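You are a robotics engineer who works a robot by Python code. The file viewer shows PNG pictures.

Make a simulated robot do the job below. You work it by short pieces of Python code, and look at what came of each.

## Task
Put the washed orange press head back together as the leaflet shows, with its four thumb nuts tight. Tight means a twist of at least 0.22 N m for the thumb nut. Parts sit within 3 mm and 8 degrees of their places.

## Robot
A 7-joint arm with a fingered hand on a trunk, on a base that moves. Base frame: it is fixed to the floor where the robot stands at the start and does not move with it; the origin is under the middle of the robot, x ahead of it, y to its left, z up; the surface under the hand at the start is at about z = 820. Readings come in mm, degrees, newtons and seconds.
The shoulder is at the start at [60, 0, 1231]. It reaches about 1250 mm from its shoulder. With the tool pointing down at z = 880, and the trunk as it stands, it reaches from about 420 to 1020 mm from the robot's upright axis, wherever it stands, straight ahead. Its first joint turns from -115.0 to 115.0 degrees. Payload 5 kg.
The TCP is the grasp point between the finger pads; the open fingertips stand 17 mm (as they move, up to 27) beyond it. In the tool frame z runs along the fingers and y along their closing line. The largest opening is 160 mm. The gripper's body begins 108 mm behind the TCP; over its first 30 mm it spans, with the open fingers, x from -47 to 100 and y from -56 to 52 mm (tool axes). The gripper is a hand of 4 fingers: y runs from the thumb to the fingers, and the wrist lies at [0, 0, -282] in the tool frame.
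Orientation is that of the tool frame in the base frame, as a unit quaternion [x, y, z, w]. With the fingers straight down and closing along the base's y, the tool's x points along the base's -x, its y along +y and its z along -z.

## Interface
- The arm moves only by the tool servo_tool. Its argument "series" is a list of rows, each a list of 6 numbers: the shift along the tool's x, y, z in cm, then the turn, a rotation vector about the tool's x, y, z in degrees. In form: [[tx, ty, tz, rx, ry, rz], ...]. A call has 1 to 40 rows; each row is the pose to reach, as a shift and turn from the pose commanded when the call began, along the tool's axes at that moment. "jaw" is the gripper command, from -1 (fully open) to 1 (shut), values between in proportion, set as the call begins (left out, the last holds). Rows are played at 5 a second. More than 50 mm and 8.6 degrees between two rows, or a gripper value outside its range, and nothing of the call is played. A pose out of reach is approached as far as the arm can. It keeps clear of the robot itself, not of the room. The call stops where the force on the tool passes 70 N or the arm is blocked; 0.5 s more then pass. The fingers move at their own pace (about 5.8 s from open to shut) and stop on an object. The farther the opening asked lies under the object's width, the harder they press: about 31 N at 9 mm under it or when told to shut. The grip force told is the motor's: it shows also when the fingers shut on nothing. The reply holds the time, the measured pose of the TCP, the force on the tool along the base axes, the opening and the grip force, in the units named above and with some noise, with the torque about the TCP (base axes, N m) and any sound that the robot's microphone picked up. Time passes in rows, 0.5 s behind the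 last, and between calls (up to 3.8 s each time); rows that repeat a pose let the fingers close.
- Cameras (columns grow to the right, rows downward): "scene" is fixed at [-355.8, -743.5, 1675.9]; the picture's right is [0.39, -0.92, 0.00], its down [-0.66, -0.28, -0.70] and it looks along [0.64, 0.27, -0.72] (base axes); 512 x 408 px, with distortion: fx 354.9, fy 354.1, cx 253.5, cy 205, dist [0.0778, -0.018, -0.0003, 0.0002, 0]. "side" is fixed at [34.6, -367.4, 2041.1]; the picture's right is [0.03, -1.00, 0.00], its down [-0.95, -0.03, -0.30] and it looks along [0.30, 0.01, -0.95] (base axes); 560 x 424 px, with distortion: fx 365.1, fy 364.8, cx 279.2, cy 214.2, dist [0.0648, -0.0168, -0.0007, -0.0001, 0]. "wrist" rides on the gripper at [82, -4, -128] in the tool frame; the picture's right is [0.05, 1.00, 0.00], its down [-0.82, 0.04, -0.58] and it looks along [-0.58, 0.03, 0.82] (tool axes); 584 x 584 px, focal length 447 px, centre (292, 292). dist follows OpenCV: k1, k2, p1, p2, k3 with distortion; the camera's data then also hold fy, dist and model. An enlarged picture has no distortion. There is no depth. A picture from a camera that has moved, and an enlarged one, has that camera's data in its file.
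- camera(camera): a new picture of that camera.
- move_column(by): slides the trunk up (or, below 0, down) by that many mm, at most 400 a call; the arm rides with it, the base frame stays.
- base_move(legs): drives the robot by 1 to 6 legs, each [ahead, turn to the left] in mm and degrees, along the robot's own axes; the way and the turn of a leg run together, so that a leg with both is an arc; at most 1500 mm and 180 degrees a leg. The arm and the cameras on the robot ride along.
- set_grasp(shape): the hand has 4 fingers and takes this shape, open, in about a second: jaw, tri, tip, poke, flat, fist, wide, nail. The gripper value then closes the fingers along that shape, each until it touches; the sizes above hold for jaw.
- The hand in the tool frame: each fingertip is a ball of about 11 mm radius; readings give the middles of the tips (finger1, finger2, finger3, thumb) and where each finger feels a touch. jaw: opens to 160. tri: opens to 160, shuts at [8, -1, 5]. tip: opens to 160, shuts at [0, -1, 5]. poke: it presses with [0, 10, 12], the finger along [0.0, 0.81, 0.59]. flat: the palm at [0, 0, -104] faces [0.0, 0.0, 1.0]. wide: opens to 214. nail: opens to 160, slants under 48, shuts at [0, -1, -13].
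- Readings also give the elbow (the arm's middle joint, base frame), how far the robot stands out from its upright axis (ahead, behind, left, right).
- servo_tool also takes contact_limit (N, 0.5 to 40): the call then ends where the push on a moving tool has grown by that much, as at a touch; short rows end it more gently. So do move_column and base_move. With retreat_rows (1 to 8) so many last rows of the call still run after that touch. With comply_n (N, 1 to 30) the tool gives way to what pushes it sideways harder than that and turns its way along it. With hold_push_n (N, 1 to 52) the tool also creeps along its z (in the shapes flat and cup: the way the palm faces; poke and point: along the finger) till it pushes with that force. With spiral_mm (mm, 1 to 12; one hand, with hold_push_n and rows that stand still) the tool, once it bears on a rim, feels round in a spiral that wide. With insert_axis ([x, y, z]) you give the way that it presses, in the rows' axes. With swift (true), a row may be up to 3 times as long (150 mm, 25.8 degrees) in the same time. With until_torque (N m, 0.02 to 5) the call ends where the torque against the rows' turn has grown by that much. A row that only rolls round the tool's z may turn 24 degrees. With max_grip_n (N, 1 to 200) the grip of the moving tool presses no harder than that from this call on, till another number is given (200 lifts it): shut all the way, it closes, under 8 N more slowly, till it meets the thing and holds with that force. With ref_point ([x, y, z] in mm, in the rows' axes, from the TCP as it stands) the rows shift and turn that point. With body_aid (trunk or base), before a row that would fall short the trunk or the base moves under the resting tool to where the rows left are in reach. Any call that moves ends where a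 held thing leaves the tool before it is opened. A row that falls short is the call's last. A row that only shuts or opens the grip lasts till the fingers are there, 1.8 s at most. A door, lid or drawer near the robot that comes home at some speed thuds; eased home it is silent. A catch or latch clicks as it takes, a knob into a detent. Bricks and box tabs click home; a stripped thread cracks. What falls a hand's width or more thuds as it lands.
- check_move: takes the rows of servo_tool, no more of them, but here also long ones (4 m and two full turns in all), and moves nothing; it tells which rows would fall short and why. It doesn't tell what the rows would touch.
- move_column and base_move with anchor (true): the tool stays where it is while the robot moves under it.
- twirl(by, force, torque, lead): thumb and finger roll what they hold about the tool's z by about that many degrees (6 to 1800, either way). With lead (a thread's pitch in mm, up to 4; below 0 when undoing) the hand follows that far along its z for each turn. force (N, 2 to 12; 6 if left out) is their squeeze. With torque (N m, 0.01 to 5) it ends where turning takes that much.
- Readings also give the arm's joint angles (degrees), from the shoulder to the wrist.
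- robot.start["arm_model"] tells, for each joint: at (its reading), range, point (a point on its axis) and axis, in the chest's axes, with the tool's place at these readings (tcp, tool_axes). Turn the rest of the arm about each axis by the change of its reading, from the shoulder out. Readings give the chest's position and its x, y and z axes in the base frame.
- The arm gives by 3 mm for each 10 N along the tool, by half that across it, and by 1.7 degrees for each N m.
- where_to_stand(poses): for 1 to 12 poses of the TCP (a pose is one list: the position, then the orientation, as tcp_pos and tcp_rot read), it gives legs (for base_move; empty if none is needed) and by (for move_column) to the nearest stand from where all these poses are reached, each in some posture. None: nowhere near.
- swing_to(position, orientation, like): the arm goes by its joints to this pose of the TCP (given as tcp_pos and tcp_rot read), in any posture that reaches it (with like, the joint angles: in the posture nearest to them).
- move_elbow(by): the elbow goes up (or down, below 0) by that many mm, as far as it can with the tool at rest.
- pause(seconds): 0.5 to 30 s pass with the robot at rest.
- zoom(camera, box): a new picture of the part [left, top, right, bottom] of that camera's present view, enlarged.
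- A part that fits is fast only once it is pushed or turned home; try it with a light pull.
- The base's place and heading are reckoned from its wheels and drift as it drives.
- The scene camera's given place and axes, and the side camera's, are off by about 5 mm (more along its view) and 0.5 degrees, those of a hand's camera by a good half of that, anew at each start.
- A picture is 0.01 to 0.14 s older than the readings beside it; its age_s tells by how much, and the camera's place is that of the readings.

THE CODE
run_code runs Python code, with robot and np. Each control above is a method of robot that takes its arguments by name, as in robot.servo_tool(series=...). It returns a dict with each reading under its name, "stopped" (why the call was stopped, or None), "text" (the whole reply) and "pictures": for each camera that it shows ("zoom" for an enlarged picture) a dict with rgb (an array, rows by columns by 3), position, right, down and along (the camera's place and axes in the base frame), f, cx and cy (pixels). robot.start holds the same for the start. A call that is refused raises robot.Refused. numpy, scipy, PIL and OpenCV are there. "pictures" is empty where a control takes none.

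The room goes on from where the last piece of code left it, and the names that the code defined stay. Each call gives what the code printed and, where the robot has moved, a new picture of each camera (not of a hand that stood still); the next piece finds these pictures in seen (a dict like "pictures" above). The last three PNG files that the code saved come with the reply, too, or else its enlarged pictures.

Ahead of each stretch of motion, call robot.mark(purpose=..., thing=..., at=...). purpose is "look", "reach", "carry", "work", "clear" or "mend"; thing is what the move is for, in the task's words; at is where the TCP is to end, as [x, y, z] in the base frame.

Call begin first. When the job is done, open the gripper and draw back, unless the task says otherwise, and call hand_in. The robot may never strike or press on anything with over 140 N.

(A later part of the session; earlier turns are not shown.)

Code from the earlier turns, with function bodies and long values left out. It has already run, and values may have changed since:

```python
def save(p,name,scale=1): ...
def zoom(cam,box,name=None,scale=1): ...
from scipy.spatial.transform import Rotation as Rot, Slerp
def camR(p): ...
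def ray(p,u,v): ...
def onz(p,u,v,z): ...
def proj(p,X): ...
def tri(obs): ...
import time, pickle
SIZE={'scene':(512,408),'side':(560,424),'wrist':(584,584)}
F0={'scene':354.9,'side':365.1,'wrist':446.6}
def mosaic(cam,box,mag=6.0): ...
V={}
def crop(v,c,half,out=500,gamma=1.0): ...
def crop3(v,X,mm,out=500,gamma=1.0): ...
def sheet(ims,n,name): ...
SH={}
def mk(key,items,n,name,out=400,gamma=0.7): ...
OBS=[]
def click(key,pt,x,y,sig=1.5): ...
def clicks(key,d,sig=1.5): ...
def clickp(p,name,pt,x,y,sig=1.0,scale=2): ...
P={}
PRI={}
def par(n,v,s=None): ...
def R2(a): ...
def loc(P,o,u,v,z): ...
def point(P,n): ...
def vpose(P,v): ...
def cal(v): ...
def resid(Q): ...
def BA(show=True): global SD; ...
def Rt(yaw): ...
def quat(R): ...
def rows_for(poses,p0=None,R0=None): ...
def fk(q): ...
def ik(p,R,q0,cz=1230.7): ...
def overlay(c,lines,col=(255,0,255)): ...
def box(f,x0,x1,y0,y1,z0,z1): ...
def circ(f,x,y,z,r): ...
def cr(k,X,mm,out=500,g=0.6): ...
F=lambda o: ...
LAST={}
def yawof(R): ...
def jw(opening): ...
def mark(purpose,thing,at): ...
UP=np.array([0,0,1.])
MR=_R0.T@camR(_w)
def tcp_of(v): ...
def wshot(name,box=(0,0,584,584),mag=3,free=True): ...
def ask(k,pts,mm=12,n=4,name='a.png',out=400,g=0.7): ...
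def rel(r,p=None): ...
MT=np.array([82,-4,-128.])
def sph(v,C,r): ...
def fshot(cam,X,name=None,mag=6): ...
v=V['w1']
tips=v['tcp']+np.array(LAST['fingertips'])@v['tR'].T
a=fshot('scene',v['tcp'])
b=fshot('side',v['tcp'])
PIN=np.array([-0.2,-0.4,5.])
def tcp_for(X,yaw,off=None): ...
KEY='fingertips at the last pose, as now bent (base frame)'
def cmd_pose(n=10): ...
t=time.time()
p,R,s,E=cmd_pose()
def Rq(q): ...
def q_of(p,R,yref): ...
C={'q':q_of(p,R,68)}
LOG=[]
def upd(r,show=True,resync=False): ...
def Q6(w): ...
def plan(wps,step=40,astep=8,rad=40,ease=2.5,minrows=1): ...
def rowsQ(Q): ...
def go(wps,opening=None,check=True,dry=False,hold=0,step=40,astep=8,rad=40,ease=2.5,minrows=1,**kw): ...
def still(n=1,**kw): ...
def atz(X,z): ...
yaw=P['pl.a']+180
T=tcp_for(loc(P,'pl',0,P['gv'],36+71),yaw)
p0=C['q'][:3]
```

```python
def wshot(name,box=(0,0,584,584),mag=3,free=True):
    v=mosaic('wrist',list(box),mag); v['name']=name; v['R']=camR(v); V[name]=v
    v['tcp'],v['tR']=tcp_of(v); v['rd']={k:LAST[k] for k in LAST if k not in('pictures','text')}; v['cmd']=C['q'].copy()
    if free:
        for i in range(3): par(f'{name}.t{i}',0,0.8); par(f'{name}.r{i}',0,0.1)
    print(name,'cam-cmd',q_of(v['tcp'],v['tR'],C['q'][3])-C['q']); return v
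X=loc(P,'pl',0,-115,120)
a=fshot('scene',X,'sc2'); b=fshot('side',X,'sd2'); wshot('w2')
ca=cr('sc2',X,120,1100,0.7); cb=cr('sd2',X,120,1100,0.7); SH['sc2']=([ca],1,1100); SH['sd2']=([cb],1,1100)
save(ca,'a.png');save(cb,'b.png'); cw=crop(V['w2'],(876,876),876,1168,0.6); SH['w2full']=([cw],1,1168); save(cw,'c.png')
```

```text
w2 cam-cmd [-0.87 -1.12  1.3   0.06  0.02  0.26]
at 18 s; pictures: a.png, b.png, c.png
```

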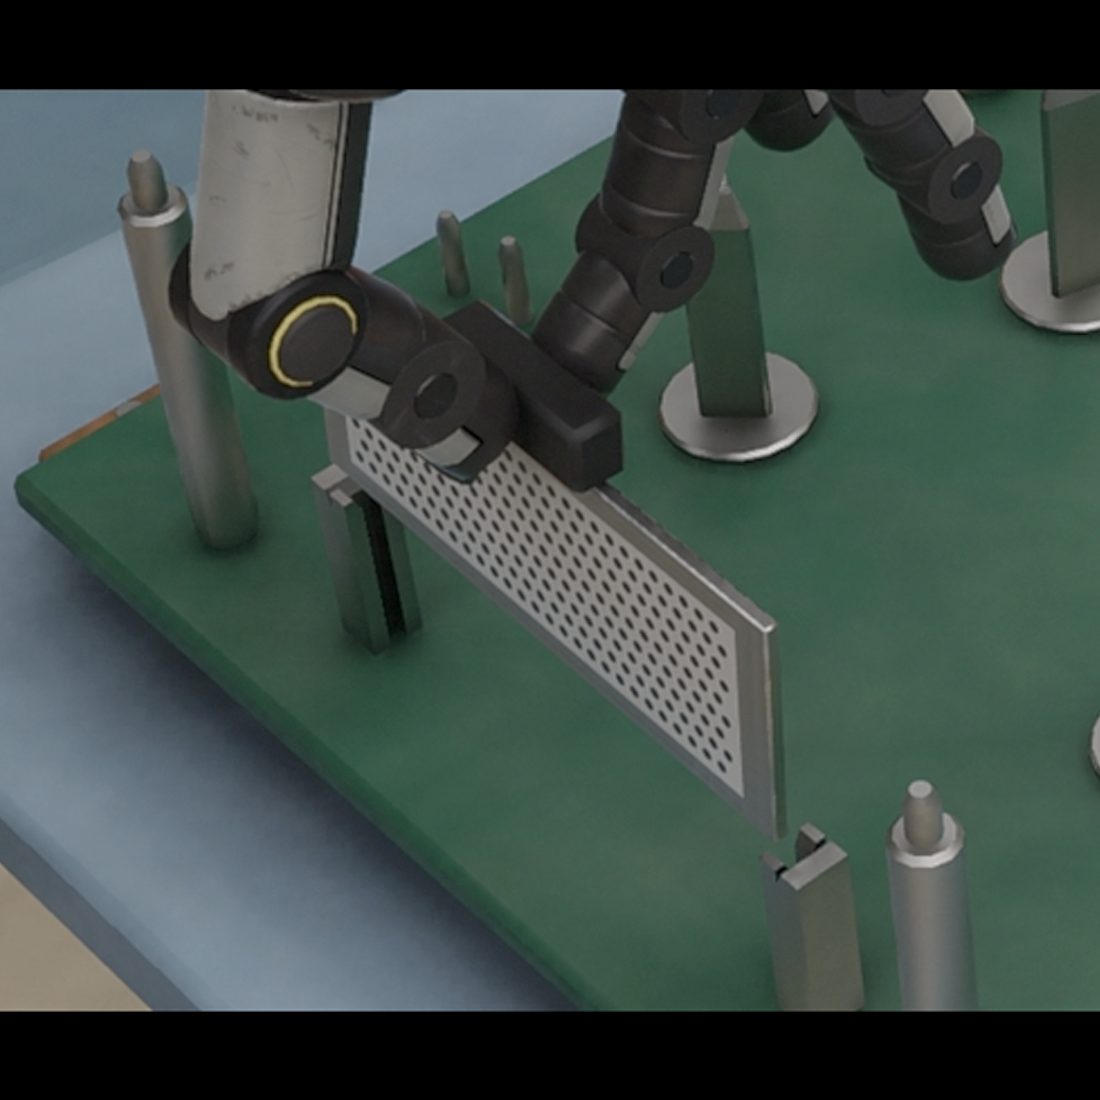

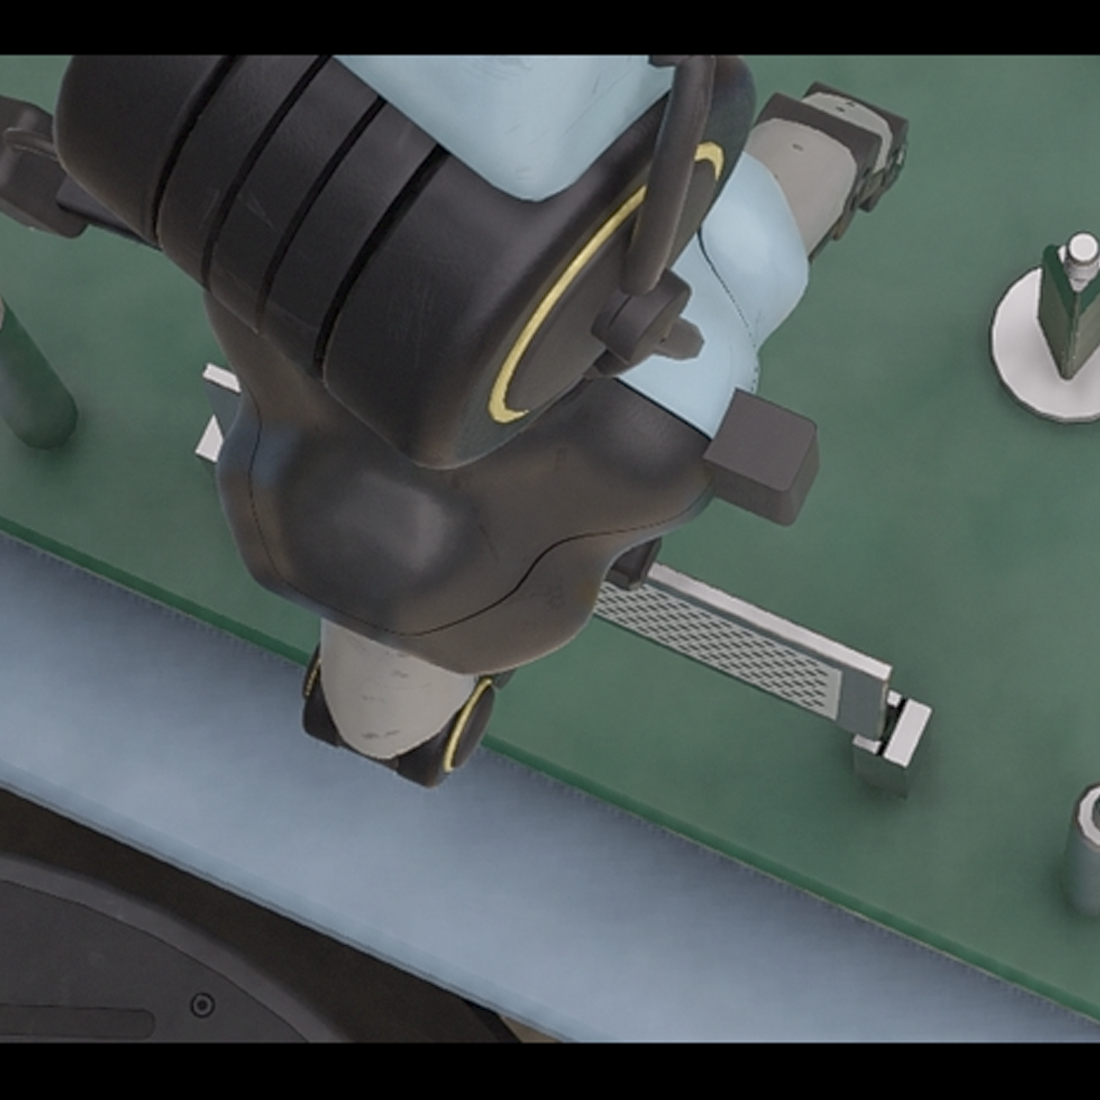

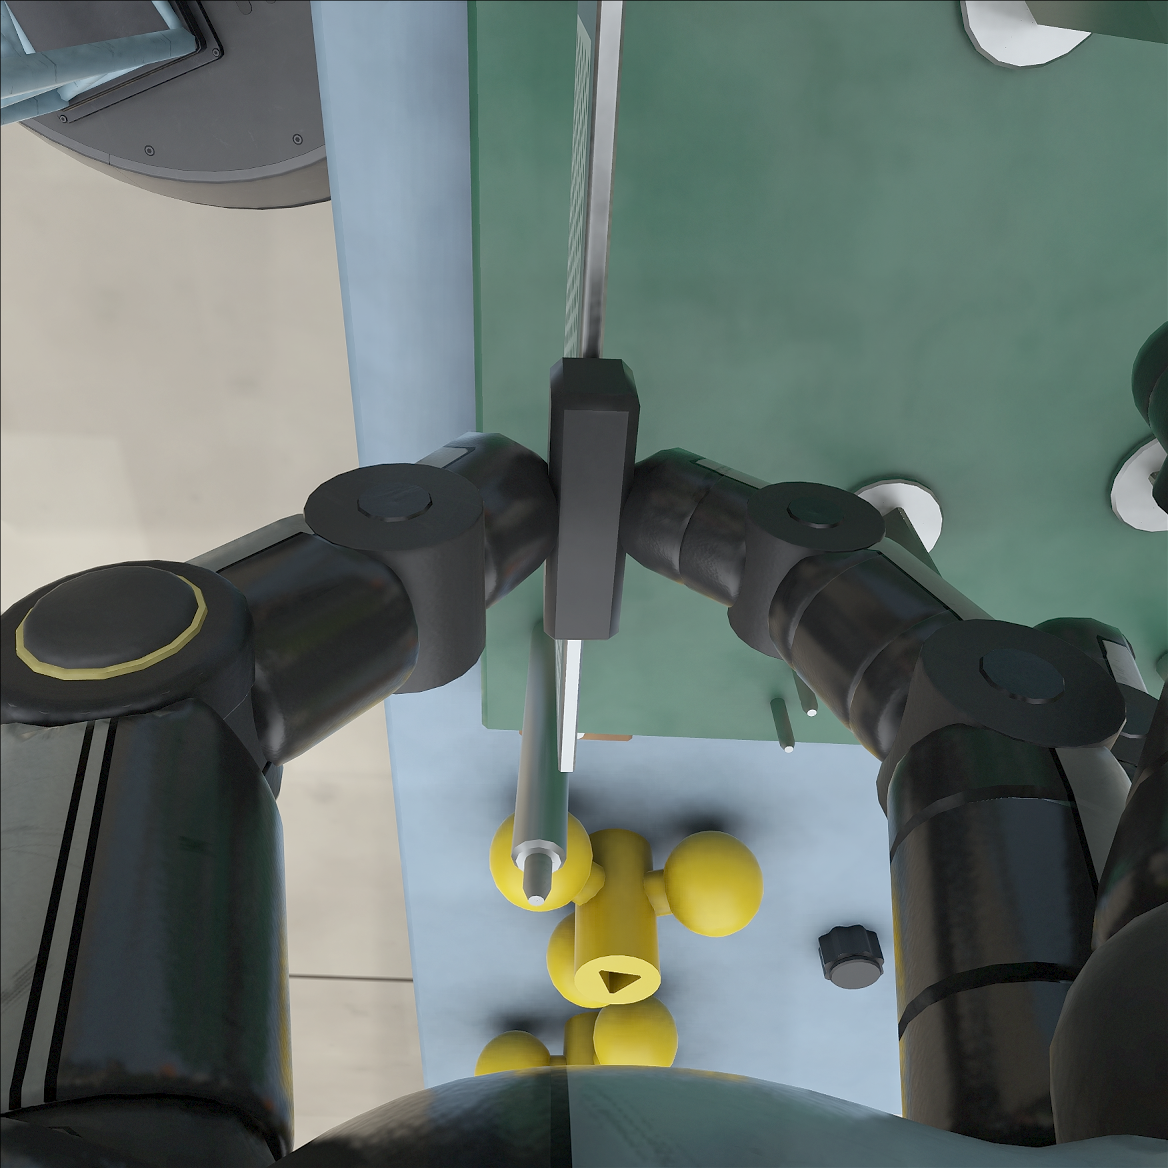

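```python
point0=point
class Ov(dict):
    def __init__(s,base,**k): s.b=base; super().__init__(**k)
    def __missing__(s,k): return s.b[k]
def local(P,n):
    o,_,s=n.partition('.')
    if o=='sv' and s in('mbR','mbL'): return np.array([P['svm']*(1 if s=='mbR' else -1),-1.5,P['svmb']])
    if o=='sv' and s[0]=='h': return np.array([P['svhu']*(1 if s[1]=='R' else -1),P['svhv']*(1 if s[2]=='b' else -1),P['svhz']])
    return point0(Ov(P,**{o+'.x':0,o+'.y':0,o+'.a':0,'zt':0,'svt':0}),n)
def hpose(P,h): return np.array([P[h+'.x'],P[h+'.y'],P[h+'.z']]),Rot.from_rotvec(np.radians([P[h+'.rx'],P[h+'.ry'],0])).as_matrix()@R2(P[h+'.a'])
def point(P,n):
    if ':' in n:
        h,m=n.split(':'); t,R=hpose(P,h); return t+R@local(P,m)
    return point0(P,n)
def newh(h,X,a,tilt=5):
    for k,v in zip('xyz',X): par(f'{h}.{k}',v)
    par(h+'.a',a);par(h+'.rx',0,tilt);par(h+'.ry',0,tilt)
def topl(X): return R2(-P['pl.a'])@(np.asarray(X)-loc(P,'pl',0,0,0))
par('svmb',15);par('svhu',22);par('svhv',5);par('svhz',88,1.5)
newh('h2',loc(P,'pl',0,-115,90),P['pl.a'])
n0=len(OBS)
clicks('sc2',{'h2:sv.mR':[(735,630)],'h2:sv.mbR':[(744,798)],'h2:sv.mbL':[(353,462)],'h2:sv.R':[(771,626)],'h2:sv.bR':[(778,838)]})
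clicks('sd2',{'h2:sv.L':[(205,370)],'h2:sv.R':[(890,671)],'h2:sv.mR':[(839,671)],'h2:sv.mbR':[(836,720)],'h2:sv.bR':[(877,743)]})
clicks('w2full',{'h2:sv.R':[(566,772)],'h2:sv.hLf':[(564,410)],'h2:sv.hLb':[(627,411)],'h2:sv.hRf':[(555,638)],'h2:sv.hRb':[(606,638)],'postFR':[(536,901)],'pR1':[(789,749)],'pR2':[(811,712)],'n4':[(855,974)],'y1.c':[(618,979)]})
BA(False)
def svrep(h):
    t,R=hpose(P,h); print({k:round(P[h+'.'+k],2) for k in('a','rx','ry')},'plate',P['pl.a'],'up in plate frame',np.degrees(R2(-P['pl.a'])@R[:,2])[:2])
    for u in(-79.5,79.5): print(topl(t+R@[u,0,P['svb']]),topl(t+R@[u,0,P['svH']]))
    print('guide v',P['gv'],'top',P['zg'])
svrep('h2')
ask('m2',[('sc2','h2:sv.'+s) for s in('mR','mbR','mbL','bR')]+[('sd2','h2:sv.'+s) for s in('L','R','mbR','bR')]+[('w2',s) for s in('h2:sv.R','postFR','pR1','pR2')]+[('w2',s) for s in('y1.c','n4','h2:sv.hLf','h2:sv.hRf')],mm=16,out=360)
```

```text
rms 0.5124055922248599
  out ('sc2', 'h2:sv.bR') [-2.56  0.26]
{'a': np.float64(-111.95), 'rx': np.float64(2.14), 'ry': np.float64(2.74)} plate -111.90437608736885 up in plate frame [0.96 3.34]
[ -78.79 -119.21   97.4 ] [ -77.74 -115.59  159.44]
[  80.19 -119.4    94.73] [  81.24 -115.78  156.77]
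guide v -114.79284379436294 top 85.44176043070314
at 18 s; pictures: a.png
```

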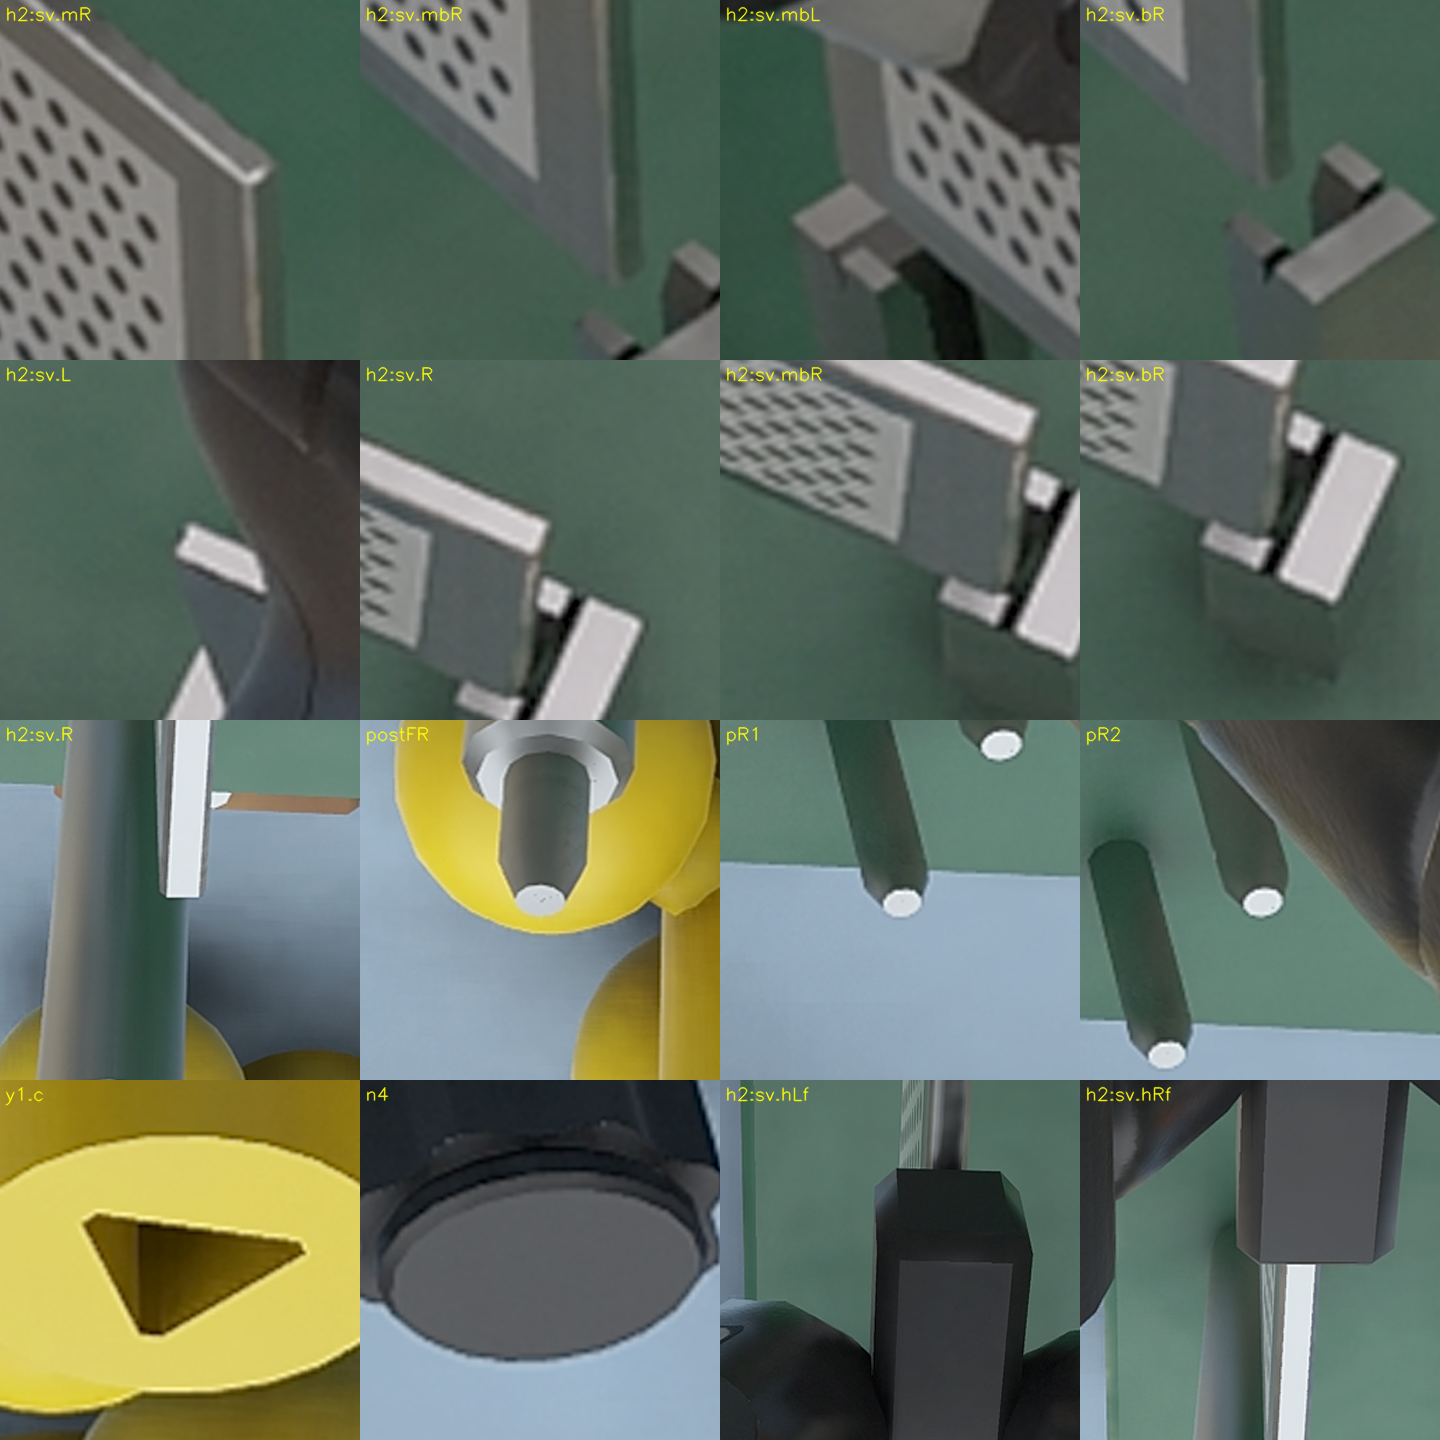

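```python
def aligned(h,X,a,Xl=(0,0,0),q0=None):
    # commanded pose that brings local point Xl of held part h to X, upright with yaw a
    q0=C['q'] if q0 is None else q0
    t,R=hpose(P,h); D=R2(a)@R.T; now=t+R@np.asarray(Xl,float)
    return q_of(np.asarray(X)+D@(q0[:3]-now),D@Rq(q0),q0[3])
DZ=np.array([0,0,1.,0,0,0])
qf=aligned('h2',loc(P,'pl',0,P['gv'],36),P['pl.a'],(0,0,P['svb'])); print(qf,C['q'])
mark('carry','sieve',qf[:3])
go([qf+DZ*56,qf-DZ*3],step=5,astep=3,rad=1,ease=0,contact_limit=6)
```

```text
[ 249.65 -279.54  936.06   68.14   -2.14   -2.74] [ 249.1  -281.55  996.     68.1     0.      0.  ]
rows 13
time: 21.2 | tcp_pos: [249.3, -279.6, 937.7] | ft_force: [-0.2, -0.9, -0.3] | wrist_torque: [0.02, 0.0, 0.05] | gripper_width: 10.9 | grasp_force: 18.1 | fingertips: [[29.5, 96.2, 4.6], [-0.4, 13.4, 5.8], [-29.2, 95.6, 3.9], [-0.3, -16.9, 2.2]] | touch: [-, [0.4, 7.1, 4.6], -, [0.4, -7.6, 4.0]] | joint angles: [48.5, 72.9, -6.5, 134.0, -13.2, -30.8, -16.8] | chest position: [0.1, 0.5, 1540.1] | stopped in row 13: the force on the tool changed by as much as was asked; the commanded pose now lies on the row's line, as far along as the tool got 
   cmd [ 249.42 -279.78  937.18   68.18   -2.24   -2.69] read-cmd [-0.12  0.18  0.52 -0.03  0.03  0.23] cam-cmd [-0.62 -0.9   0.11 -0.01  0.04  0.35]
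at 21 s; pictures: scene, wrist, side
```

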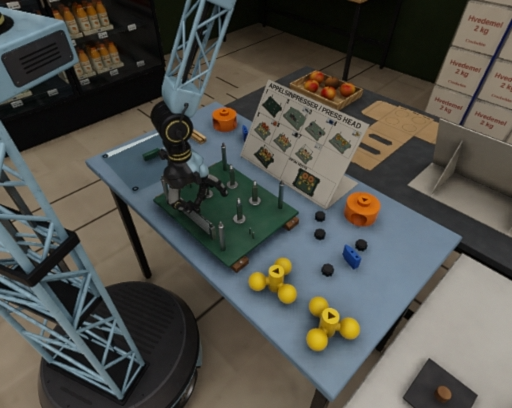

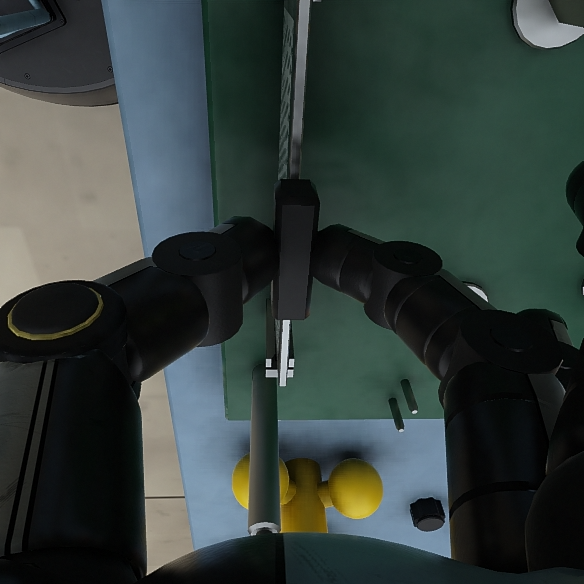

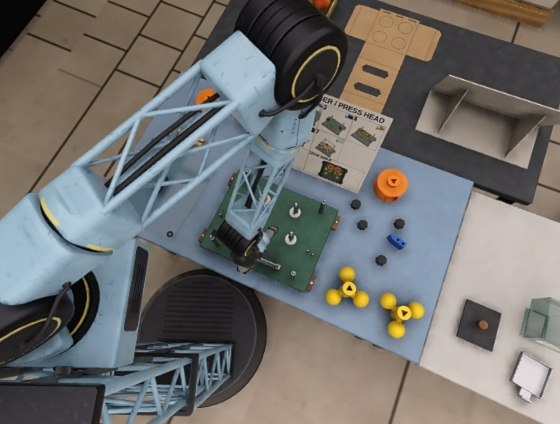

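```python
X=loc(P,'pl',0,-115,70); a=fshot('scene',X)
L=box(F('pl'),-79.5,79.5,-116.3,-113.3,36,98.2)
X2=loc(P,'sv',0,0,10); b=fshot('scene',X2)
save(overlay(cr(a,X,110,1000),L),'a.png'); sheet([cr(b,X2,120),cr('sc0',X2,120)],2,'b.png')
```

```text
at 21 s; pictures: a.png, b.png
```

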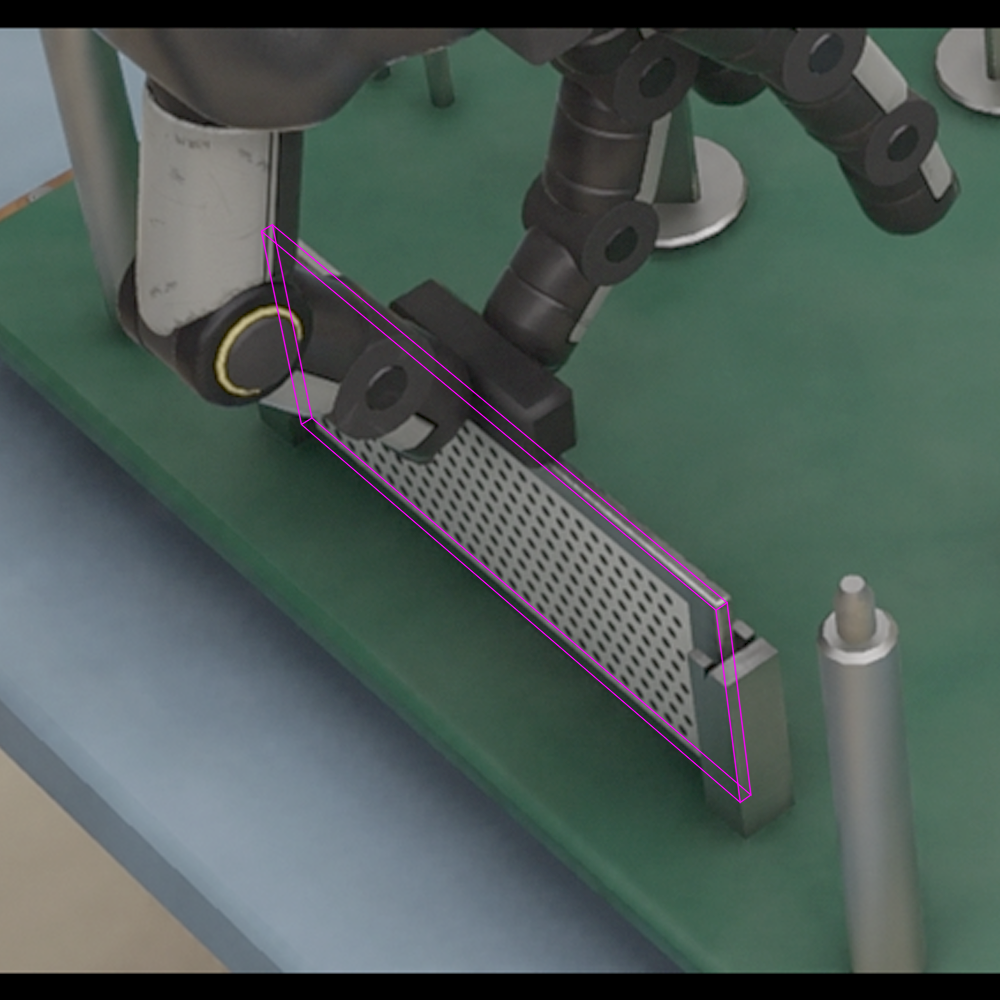

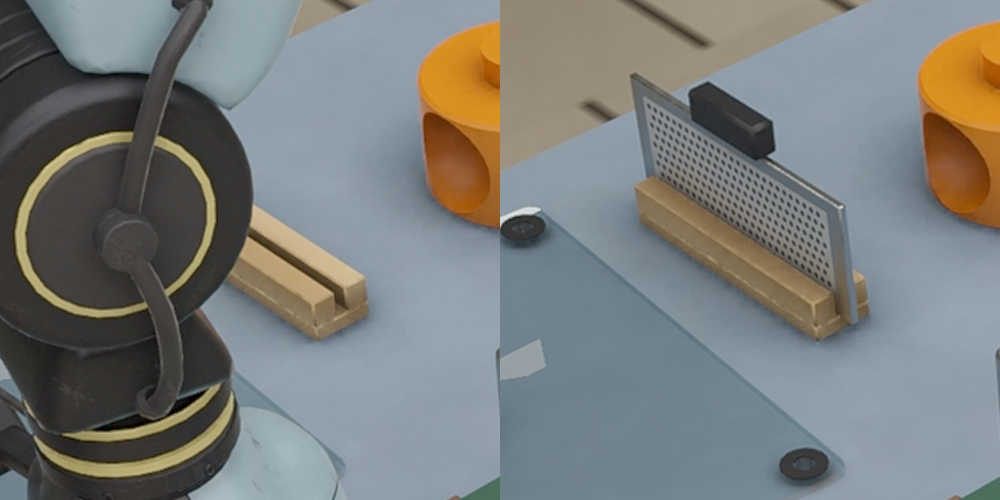

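```python
def on_toolx(c,u,v,q,x):
    o,d=ray(cal(c),u,v); R=Rq(q); o=R.T@(o-q[:3]); d=R.T@d; return o+d*(x-o[0])/d[0]
q=V['w2']['cmd']+[-1,-1,1,0,0,0]
for n,(u,v,x) in {'f dist':(675,268,-13),'f mid':(715,104,-14),'t dist':(435,396,-14),'t mid':(313,342,-16),'f3 dist':(966,180,-43)}.items(): print(n,on_toolx(SH['sc2'][0][0],u,v,q,x))
for n,(u,v,x) in {'f dist':(813,512,13),'f mid':(1022,675,14),'t dist':(394,502,14),'t mid':(110,620,16)}.items(): print(n,on_toolx(SH['w2full'][0][0],u,v,q,x))
def cyl(X,r,z0,z1,dz=4):
    t=np.linspace(0,2*np.pi,max(8,int(r*1.5)),endpoint=False); X=np.asarray(X)
    o=[[X[0]+r*np.cos(a),X[1]+r*np.sin(a),P['zt']+z] for a in t for z in np.linspace(z0,z1,int((z1-z0)/dz)+2)]
    o+=[[X[0]+rr*np.cos(a),X[1]+rr*np.sin(a),P['zt']+z1] for a in t for rr in np.arange(0,r,4)]
    return np.array(o)
def ball(X,r):
    i=np.arange(400)+.5; ph=np.arccos(1-2*i/400); th=np.pi*(1+5**.5)*i; return np.asarray(X)+r*np.c_[np.cos(th)*np.sin(ph),np.sin(th)*np.sin(ph),np.cos(ph)]
def grid(f,x0,x1,y0,y1,z0,z1,d=4):
    g=lambda a,b:np.linspace(a,b,int((b-a)/d)+2); return np.array([f(x,y,z) for x in g(x0,x1) for y in g(y0,y1) for z in g(z0,z1)])
def rotor(X,a,z0): return np.vstack([cyl(X,20,z0,z0+72)]+[ball(atz(X,P['zt']+z0+30)+50*R2(a+120*k)[:,0],24.5) for k in range(3)])
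def drum(X,z0): return np.vstack([cyl(X,52,z0,z0+58),cyl(X,20,z0+58,z0+72)])
OB={}
OB['leaflet']=np.array([loc(P,'pl',u,251+147*t,265*t) for u in np.linspace(-193,227,85) for t in np.linspace(0,1,76)])
for n in('postBL','postBR','postFL','postFR'): OB[n]=cyl(point(P,n),7.5,36,155)
for n in('sBL','sBR','sFL','sFR'): OB[n]=np.vstack([cyl(point(P,n+'.top'),10,36,105),cyl(point(P,n+'.top'),4,105,126)])
OB['sieve']=np.vstack([grid(F('pl'),-88,88,-122,-108,36,98,7),grid(F('pl'),-25,25,-122,-108,98,116)])
OB['stand']=grid(F('sv'),-72,72,-15,15,0,24,6)
for o in('oL','oR'): OB[o]=drum(loc(P,o,0,0,0),0)
for o in('y1','y2'): OB[o]=rotor(loc(P,o,0,0,0),P[o+'.a'],0)
for o in('bL','bR'): OB[o]=grid(F(o),-20,40,-9,9,0,44)
for o in('n1','n2','n3','n4'): OB[o]=cyl(point(P,o),18,0,20)
OB['cvh']=grid(F('cv'),-35,35,-9,9,4,30)
def dseg(X,a,b,r):
    a=np.array(a,float);b=np.array(b,float); t=((X-a)@(b-a)/((b-a)@(b-a))).clip(0,1); return np.linalg.norm(X-a-t[:,None]*(b-a),axis=1)-r
def dbox(X,lo,hi):
    d=np.maximum(np.array(lo)-X,X-np.array(hi)); return np.linalg.norm(d.clip(0),axis=1)+d.max(1).clip(None,0)
def hand_d(X,w,shape='tip'):
    h=w/2; o={}
    o['palm']=dbox(X,[-50,-57,-167],[50,57,-104]); o['cam']=dbox(X,[47,-20,-160],[102,12,-108]); o['wrist']=dseg(X,[0,0,-190],[0,0,-330],48)
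    def ch(pts,rs): return np.min([dseg(X,pts[i],pts[i+1],rs[i]) for i in range(len(rs))],0)
    fing=lambda x:ch([[x,h+11,6],[x,31+h*.76,-13],[x,48+h*.46,-48],[x,35,-110]],[12,14,15])
    o['finger']=fing(0)
    o['thumb']=ch([[0,-h-12,5],[0,-31-h*.76,-14],[0,-54-h*.42,-43],[0,-35,-110]],[13,16,17])
    if shape=='tip': o['idle']=np.min([ch([[x,124,-15],[x,100,-65],[x,35,-110]],[12,15]) for x in(-30,30)]+[ch([[x,96,5],[x,85,-55],[x,35,-110]],[13,15]) for x in(-30,30)],0)
    else: o['side']=np.minimum(fing(30),fing(-30))
    return o
def clear(Q,w,skip=(),shape='tip',lim=30,held=None):
    Q=np.atleast_2d(Q); 
    if len(Q)>1: Q=np.array([np.interp(np.arange(0,len(Q)-.99,.25),np.arange(len(Q)),Q[:,j]) for j in range(6)]).T
    best={}
    for i,q in enumerate(Q):
        R=Rq(q)
        for n,X in OB.items():
            if n in skip: continue
            Y=(X-q[:3])@R; Y=Y[(np.abs(Y[:,:2]).max(1)<220)&(Y[:,2]<140)]
            if not len(Y): continue
            D=hand_d(Y,w,shape)
            if held: D['held']=held(Y)
            for k,d in D.items():
                m=d.min()
                if m<best.get((n,k),(lim,))[0]: best[(n,k)]=(round(float(m),1),i/4)
    print('clearance:',sorted(best.items(),key=lambda x:x[1]))
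def pose_for(X,yaw,lean=0,off=None):
    R=Rt(yaw)@Rot.from_rotvec([0,np.radians(lean),0]).as_matrix()   # lean>0: wrist goes toward tool -x
    return q_of(np.asarray(X)-R@(PIN if off is None else np.asarray(off,float)),R,yaw)
aL=np.degrees(np.arctan2(*(point(P,'pL2')-point(P,'pL1'))[[1,0]])); cL=atz((point(P,'pL2')+point(P,'pL1'))/2,P['zt']+36)
for g in(0,4):
  for lean in(0,6,10):
    print(g,lean); q=pose_for(loc(P,'bL',g,0,32),P['bL.a']+180,lean); clear([q-np.r_[Rq(q)[:,2]*t,0,0,0] for t in(0,40,80,120,160)],40,['bL'],lim=25)
    q=pose_for(cL+R2(aL)@[g,0,32],aL+180,lean); clear([q,q+DZ*40,q+DZ*80],36,lim=25)
```

```text
f dist [-13.    32.34 -12.38]
f mid [-14.    46.71 -49.03]
t dist [-14.   -29.63 -16.99]
t mid [-16.   -54.97 -49.34]
f3 dist [-43.    87.55 -21.84]
f dist [13.   33.8  -9.97]
f mid [ 14.    50.59 -47.56]
t dist [ 14.   -28.68 -14.56]
t mid [ 16.   -54.76 -47.21]
0 0
clearance: [(('leaflet', 'palm'), (-2.7, 1.5)), (('leaflet', 'cam'), (5.6, 0.0)), (('leaflet', 'thumb'), (20.5, 4.0))]
clearance: [(('postFL', 'thumb'), (12.1, 0.0)), (('postBL', 'idle'), (12.3, 0.0))]
0 6
clearance: [(('leaflet', 'cam'), (8.5, 0.0)), (('leaflet', 'palm'), (13.0, 1.75))]
clearance: [(('postBL', 'idle'), (10.7, 1.75)), (('postFL', 'thumb'), (12.9, 0.0))]
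0 10
clearance: [(('leaflet', 'cam'), (10.9, 0.0)), (('oL', 'idle'), (22.8, 0.0))]
clearance: [(('postBL', 'idle'), (9.8, 1.5)), (('postFL', 'thumb'), (13.7, 1.0))]
4 0
clearance: [(('leaflet', 'palm'), (0.1, 0.25)), (('leaflet', 'cam'), (5.6, 0.0)), (('leaflet', 'thumb'), (24.2, 4.0)), (('oL', 'idle'), (24.9, 0.0))]
clearance: [(('postBL', 'idle'), (9.0, 1.5)), (('postFL', 'thumb'), (12.8, 1.0))]
4 6
clearance: [(('leaflet', 'cam'), (8.7, 0.0)), (('leaflet', 'palm'), (16.7, 1.75)), (('oL', 'idle'), (21.6, 0.0))]
clearance: [(('postBL', 'idle'), (7.4, 1.75)), (('postFL', 'thumb'), (13.9, 1.0))]
4 10
clearance: [(('leaflet', 'cam'), (11.2, 0.0)), (('oL', 'idle'), (19.0, 0.0))]
clearance: [(('postBL', 'idle'), (6.4, 0.0)), (('postFL', 'thumb'), (15.0, 0.0))]
at 21 s; pictures: none, as the robot has not moved
```

```python
def back(q,d): return q-np.r_[Rq(q)[:,2]*d,0,0,0]
qg=pose_for(loc(P,'bL',1,0,32),P['bL.a']+180,10)
q0=C['q'].copy()
wp=[q0+DZ*85,(loc(P,'pl',-190,60,235),150),back(qg,150)+np.r_[R2(P['pl.a'])@[-12,-20,0],0,0,0],back(qg,50)]
Q=go(wp,dry=True); clear(Q[2:],40,lim=35)
mark('clear','sieve',(q0+DZ*85)[:3])
still(1,jaw=jw(24))
mark('reach','left blue peel ejector',qg[:3])
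go(wp,opening=40)
wshot('w3',(150,0,440,300))
ask('w3',['bL.h1','bL.h2','bL.tl','bL.tr','bL.bl','bL.br','bL.tip'],mm=8)
```

```text
25 every row is in reach
fingertips at the last pose, as now bent (base frame): [[698.0, -145.0, 906.0], [770.0, -193.0, 899.0], [745.0, -109.0, 896.0], [789.0, -218.0, 902.0]]
clearance: [(('oL', 'idle'), (26.0, 22.0)), (('leaflet', 'palm'), (26.1, 22.0)), (('bL', 'thumb'), (30.6, 22.0)), (('bL', 'finger'), (30.7, 22.0)), (('leaflet', 'cam'), (31.6, 22.0))]
time: 22.7 | tcp_pos: [250.6, -281.6, 937.1] | ft_force: [0.2, 1.3, -1.1] | mean force: [-0.79, 0.08, 0.58] | wrist_torque: [-0.01, 0.02, -0.01] | gripper_width: 24.9 | grasp_force: 0.0 | fingertips: [[29.9, 122.7, -13.2], [-0.3, 22.2, 7.0], [-29.5, 122.9, -13.0], [-0.6, -25.0, 4.0]] | joint angles: [48.5, 73.0, -6.5, 133.9, -13.2, -30.8, -16.8] | chest position: [0.2, 0.4, 1540.2] 
   cmd [ 249.42 -279.78  937.18   68.18   -2.24   -2.69] read-cmd [ 1.18 -1.82 -0.08 -0.03  0.09  0.13] cam-cmd [ 0.12 -1.87  0.15 -0.08 -0.01  0.29]
rows 25
time: 28.2 | tcp_pos: [778.6, -203.6, 904.8] | ft_force: [-0.5, -0.6, -0.3] | wrist_torque: [0.05, 0.07, 0.06] | gripper_width: 39.7 | grasp_force: 0.1 | fingertips: [[30.9, 124.0, -15.4], [0.0, 30.2, 6.2], [-30.5, 124.8, -14.5], [-0.1, -33.1, 4.7]] | joint angles: [27.1, 86.9, 25.5, 64.9, -50.2, 46.9, -109.8] | chest position: [-0.0, 0.5, 1540.2] 
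   cmd [ 779.4  -203.34  904.75  216.62   -5.96    8.03] read-cmd [-0.8  -0.26  0.05 -0.11  0.15  0.08] cam-cmd [ 0.06  0.52 -0.26 -0.17  0.02  0.04]
w3 cam-cmd [ 0.06  0.52 -0.26 -0.17  0.02  0.04]
at 28 s; pictures: scene, wrist, side, a.png
```

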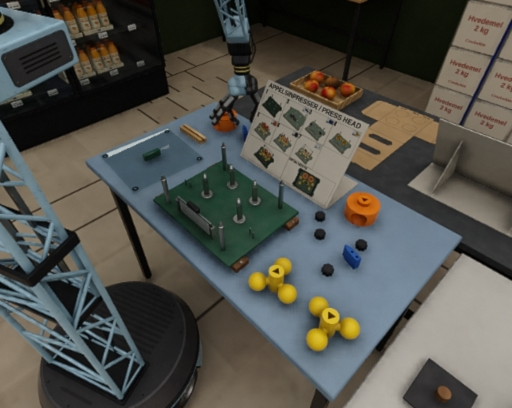

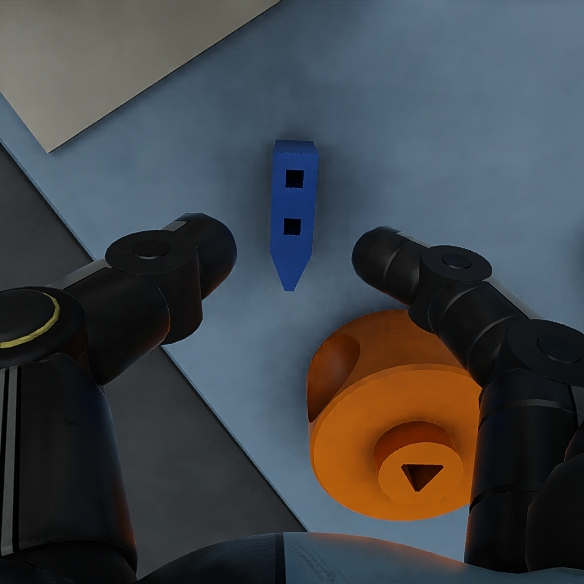

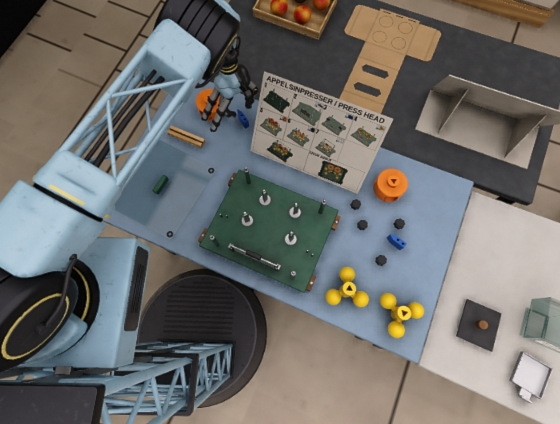

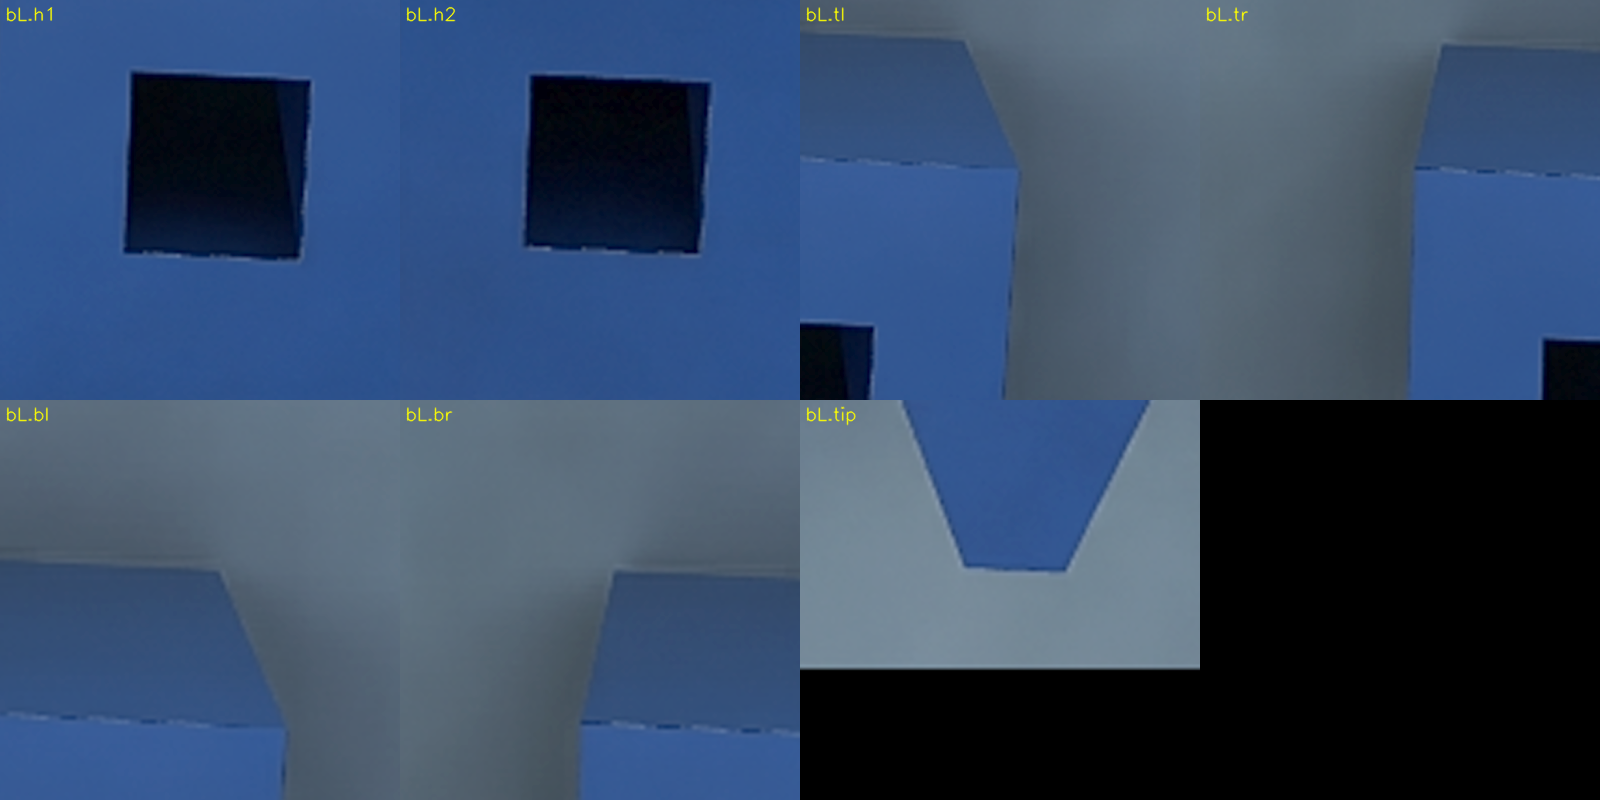

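```python
clicks('w3',{'bL.h1':[(217,166)],'bL.h2':[(616,164)],'bL.tl':[(1019,169)],'bL.tr':[(1414,168)],'bL.bl':[(220,571)],'bL.br':[(614,571)],'bL.tip':[(1016,570)]},3)
BA(False)
def vtcp(n,Q=None):
    Q=P if Q is None else Q
    v=V[n]; t=np.array([Q[f'{n}.t{i}'] for i in range(3)]); w=np.array([Q[f'{n}.r{i}'] for i in range(3)])
    R=v['R']@Rot.from_rotvec(np.radians(w)).as_matrix()@MR.T; return q_of(v['position']+v['R']@t-R@MT,R,v['cmd'][3])
def off(n): return vtcp(n)-V[n]['cmd']
print(off('w2'),off('w3'),[round(P[f'wrist.{k}'],2) for k in('t0','t1','t2','r0','r1','r2')],P['zt'])
qg=pose_for(loc(P,'bL',1,0,31),P['bL.a']+180,10); qg[:3]-=off('w3')[:3]
mark('reach','left blue peel ejector',qg[:3])
go([qg],opening=28,step=14)
still(1,jaw=1,max_grip_n=12)
```

```text
rms 0.5115044007607481
  out ('sc2', 'h2:sv.bR') [-2.54  0.24]
[-0.98 -1.05  1.16  0.01  0.05  0.28] [ 0.36  0.51 -0.02 -0.17  0.    0.05] [np.float64(-0.79), np.float64(1.51), np.float64(1.65), np.float64(0.12), np.float64(-0.21), np.float64(-0.02)] 818.6654620354687
rows 6
time: 29.9 | tcp_pos: [770.6, -210.4, 854.9] | ft_force: [0.5, 0.7, 0.3] | wrist_torque: [0.03, -0.01, 0.01] | gripper_width: 27.8 | grasp_force: 0.0 | fingertips: [[30.1, 118.2, -9.4], [-0.2, 23.7, 6.4], [-29.9, 124.3, -14.8], [-0.1, -26.5, 4.0]] | joint angles: [26.6, 91.8, 24.5, 60.5, -50.4, 45.4, -111.0] | chest position: [0.3, 0.5, 1540.2] 
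   cmd [ 771.51 -209.44  854.65  216.57   -5.96    8.03] read-cmd [-0.91 -0.96  0.25 -0.06  0.14  0.08] cam-cmd [ 1.15 -0.69  0.8  -0.13  0.06 -0.01]
time: 31.4 | tcp_pos: [770.7, -210.5, 854.9] | ft_force: [-0.5, -0.2, -0.3] | mean force: [-0.17, -0.04, -0.08] | wrist_torque: [0.01, -0.02, 0.01] | gripper_width: 12.6 | grasp_force: 12.0 | fingertips: [[30.2, 107.5, -0.6], [0.3, 16.6, 6.7], [-29.4, 111.6, -5.5], [0.5, -18.5, 4.8]] | touch: [-, [0.2, 8.5, 5.9], -, [-0.3, -8.8, 4.2]] | joint angles: [26.6, 91.8, 24.5, 60.5, -50.4, 45.4, -111.0] | chest position: [0.3, 0.5, 1540.2] 
   cmd [ 771.51 -209.44  854.65  216.57   -5.96    8.03] read-cmd [-0.81 -1.06  0.25 -0.06  0.14  0.08] cam-cmd [ 1.21 -0.71  0.81 -0.14  0.05 -0.03]
at 31 s; pictures: scene, wrist, side
```

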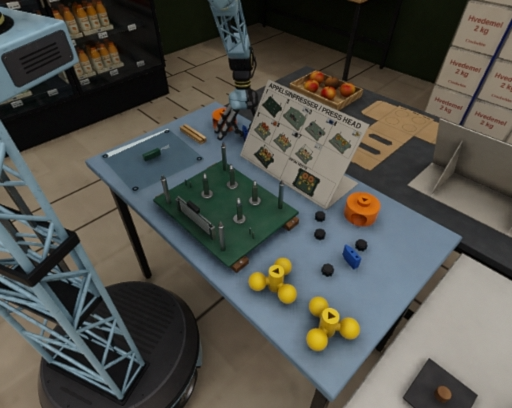

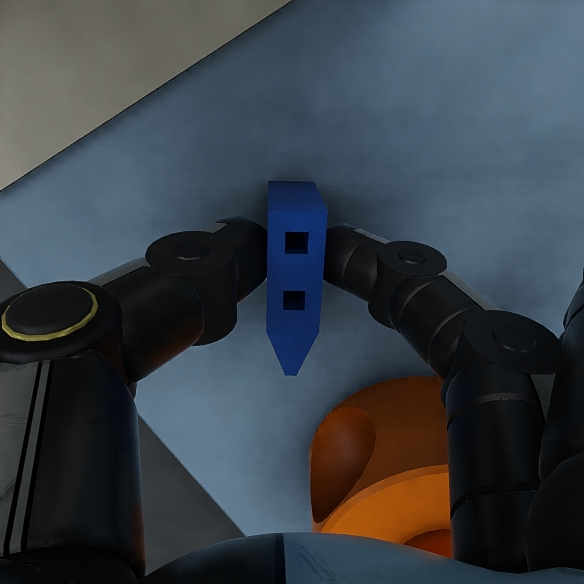

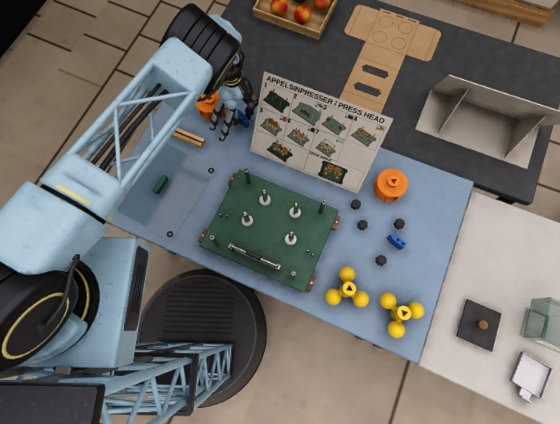

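```python
def show(k,c,half,out=1100,g=0.55,name='a.png'):
    v=V[k]; s=v['f']/F0['wrist']; cc=crop(v,(v['cx']+(c[0]-292)*s,v['cy']+(c[1]-292)*s),half*s,out,g); SH[k]=([cc],1,out); save(cc,name)
wshot('w4',(200,165,395,390),4)
show('w4',(297,278),110)
```

```text
w4 cam-cmd [ 1.21 -0.71  0.81 -0.14  0.05 -0.03]
at 31 s; pictures: a.png
```

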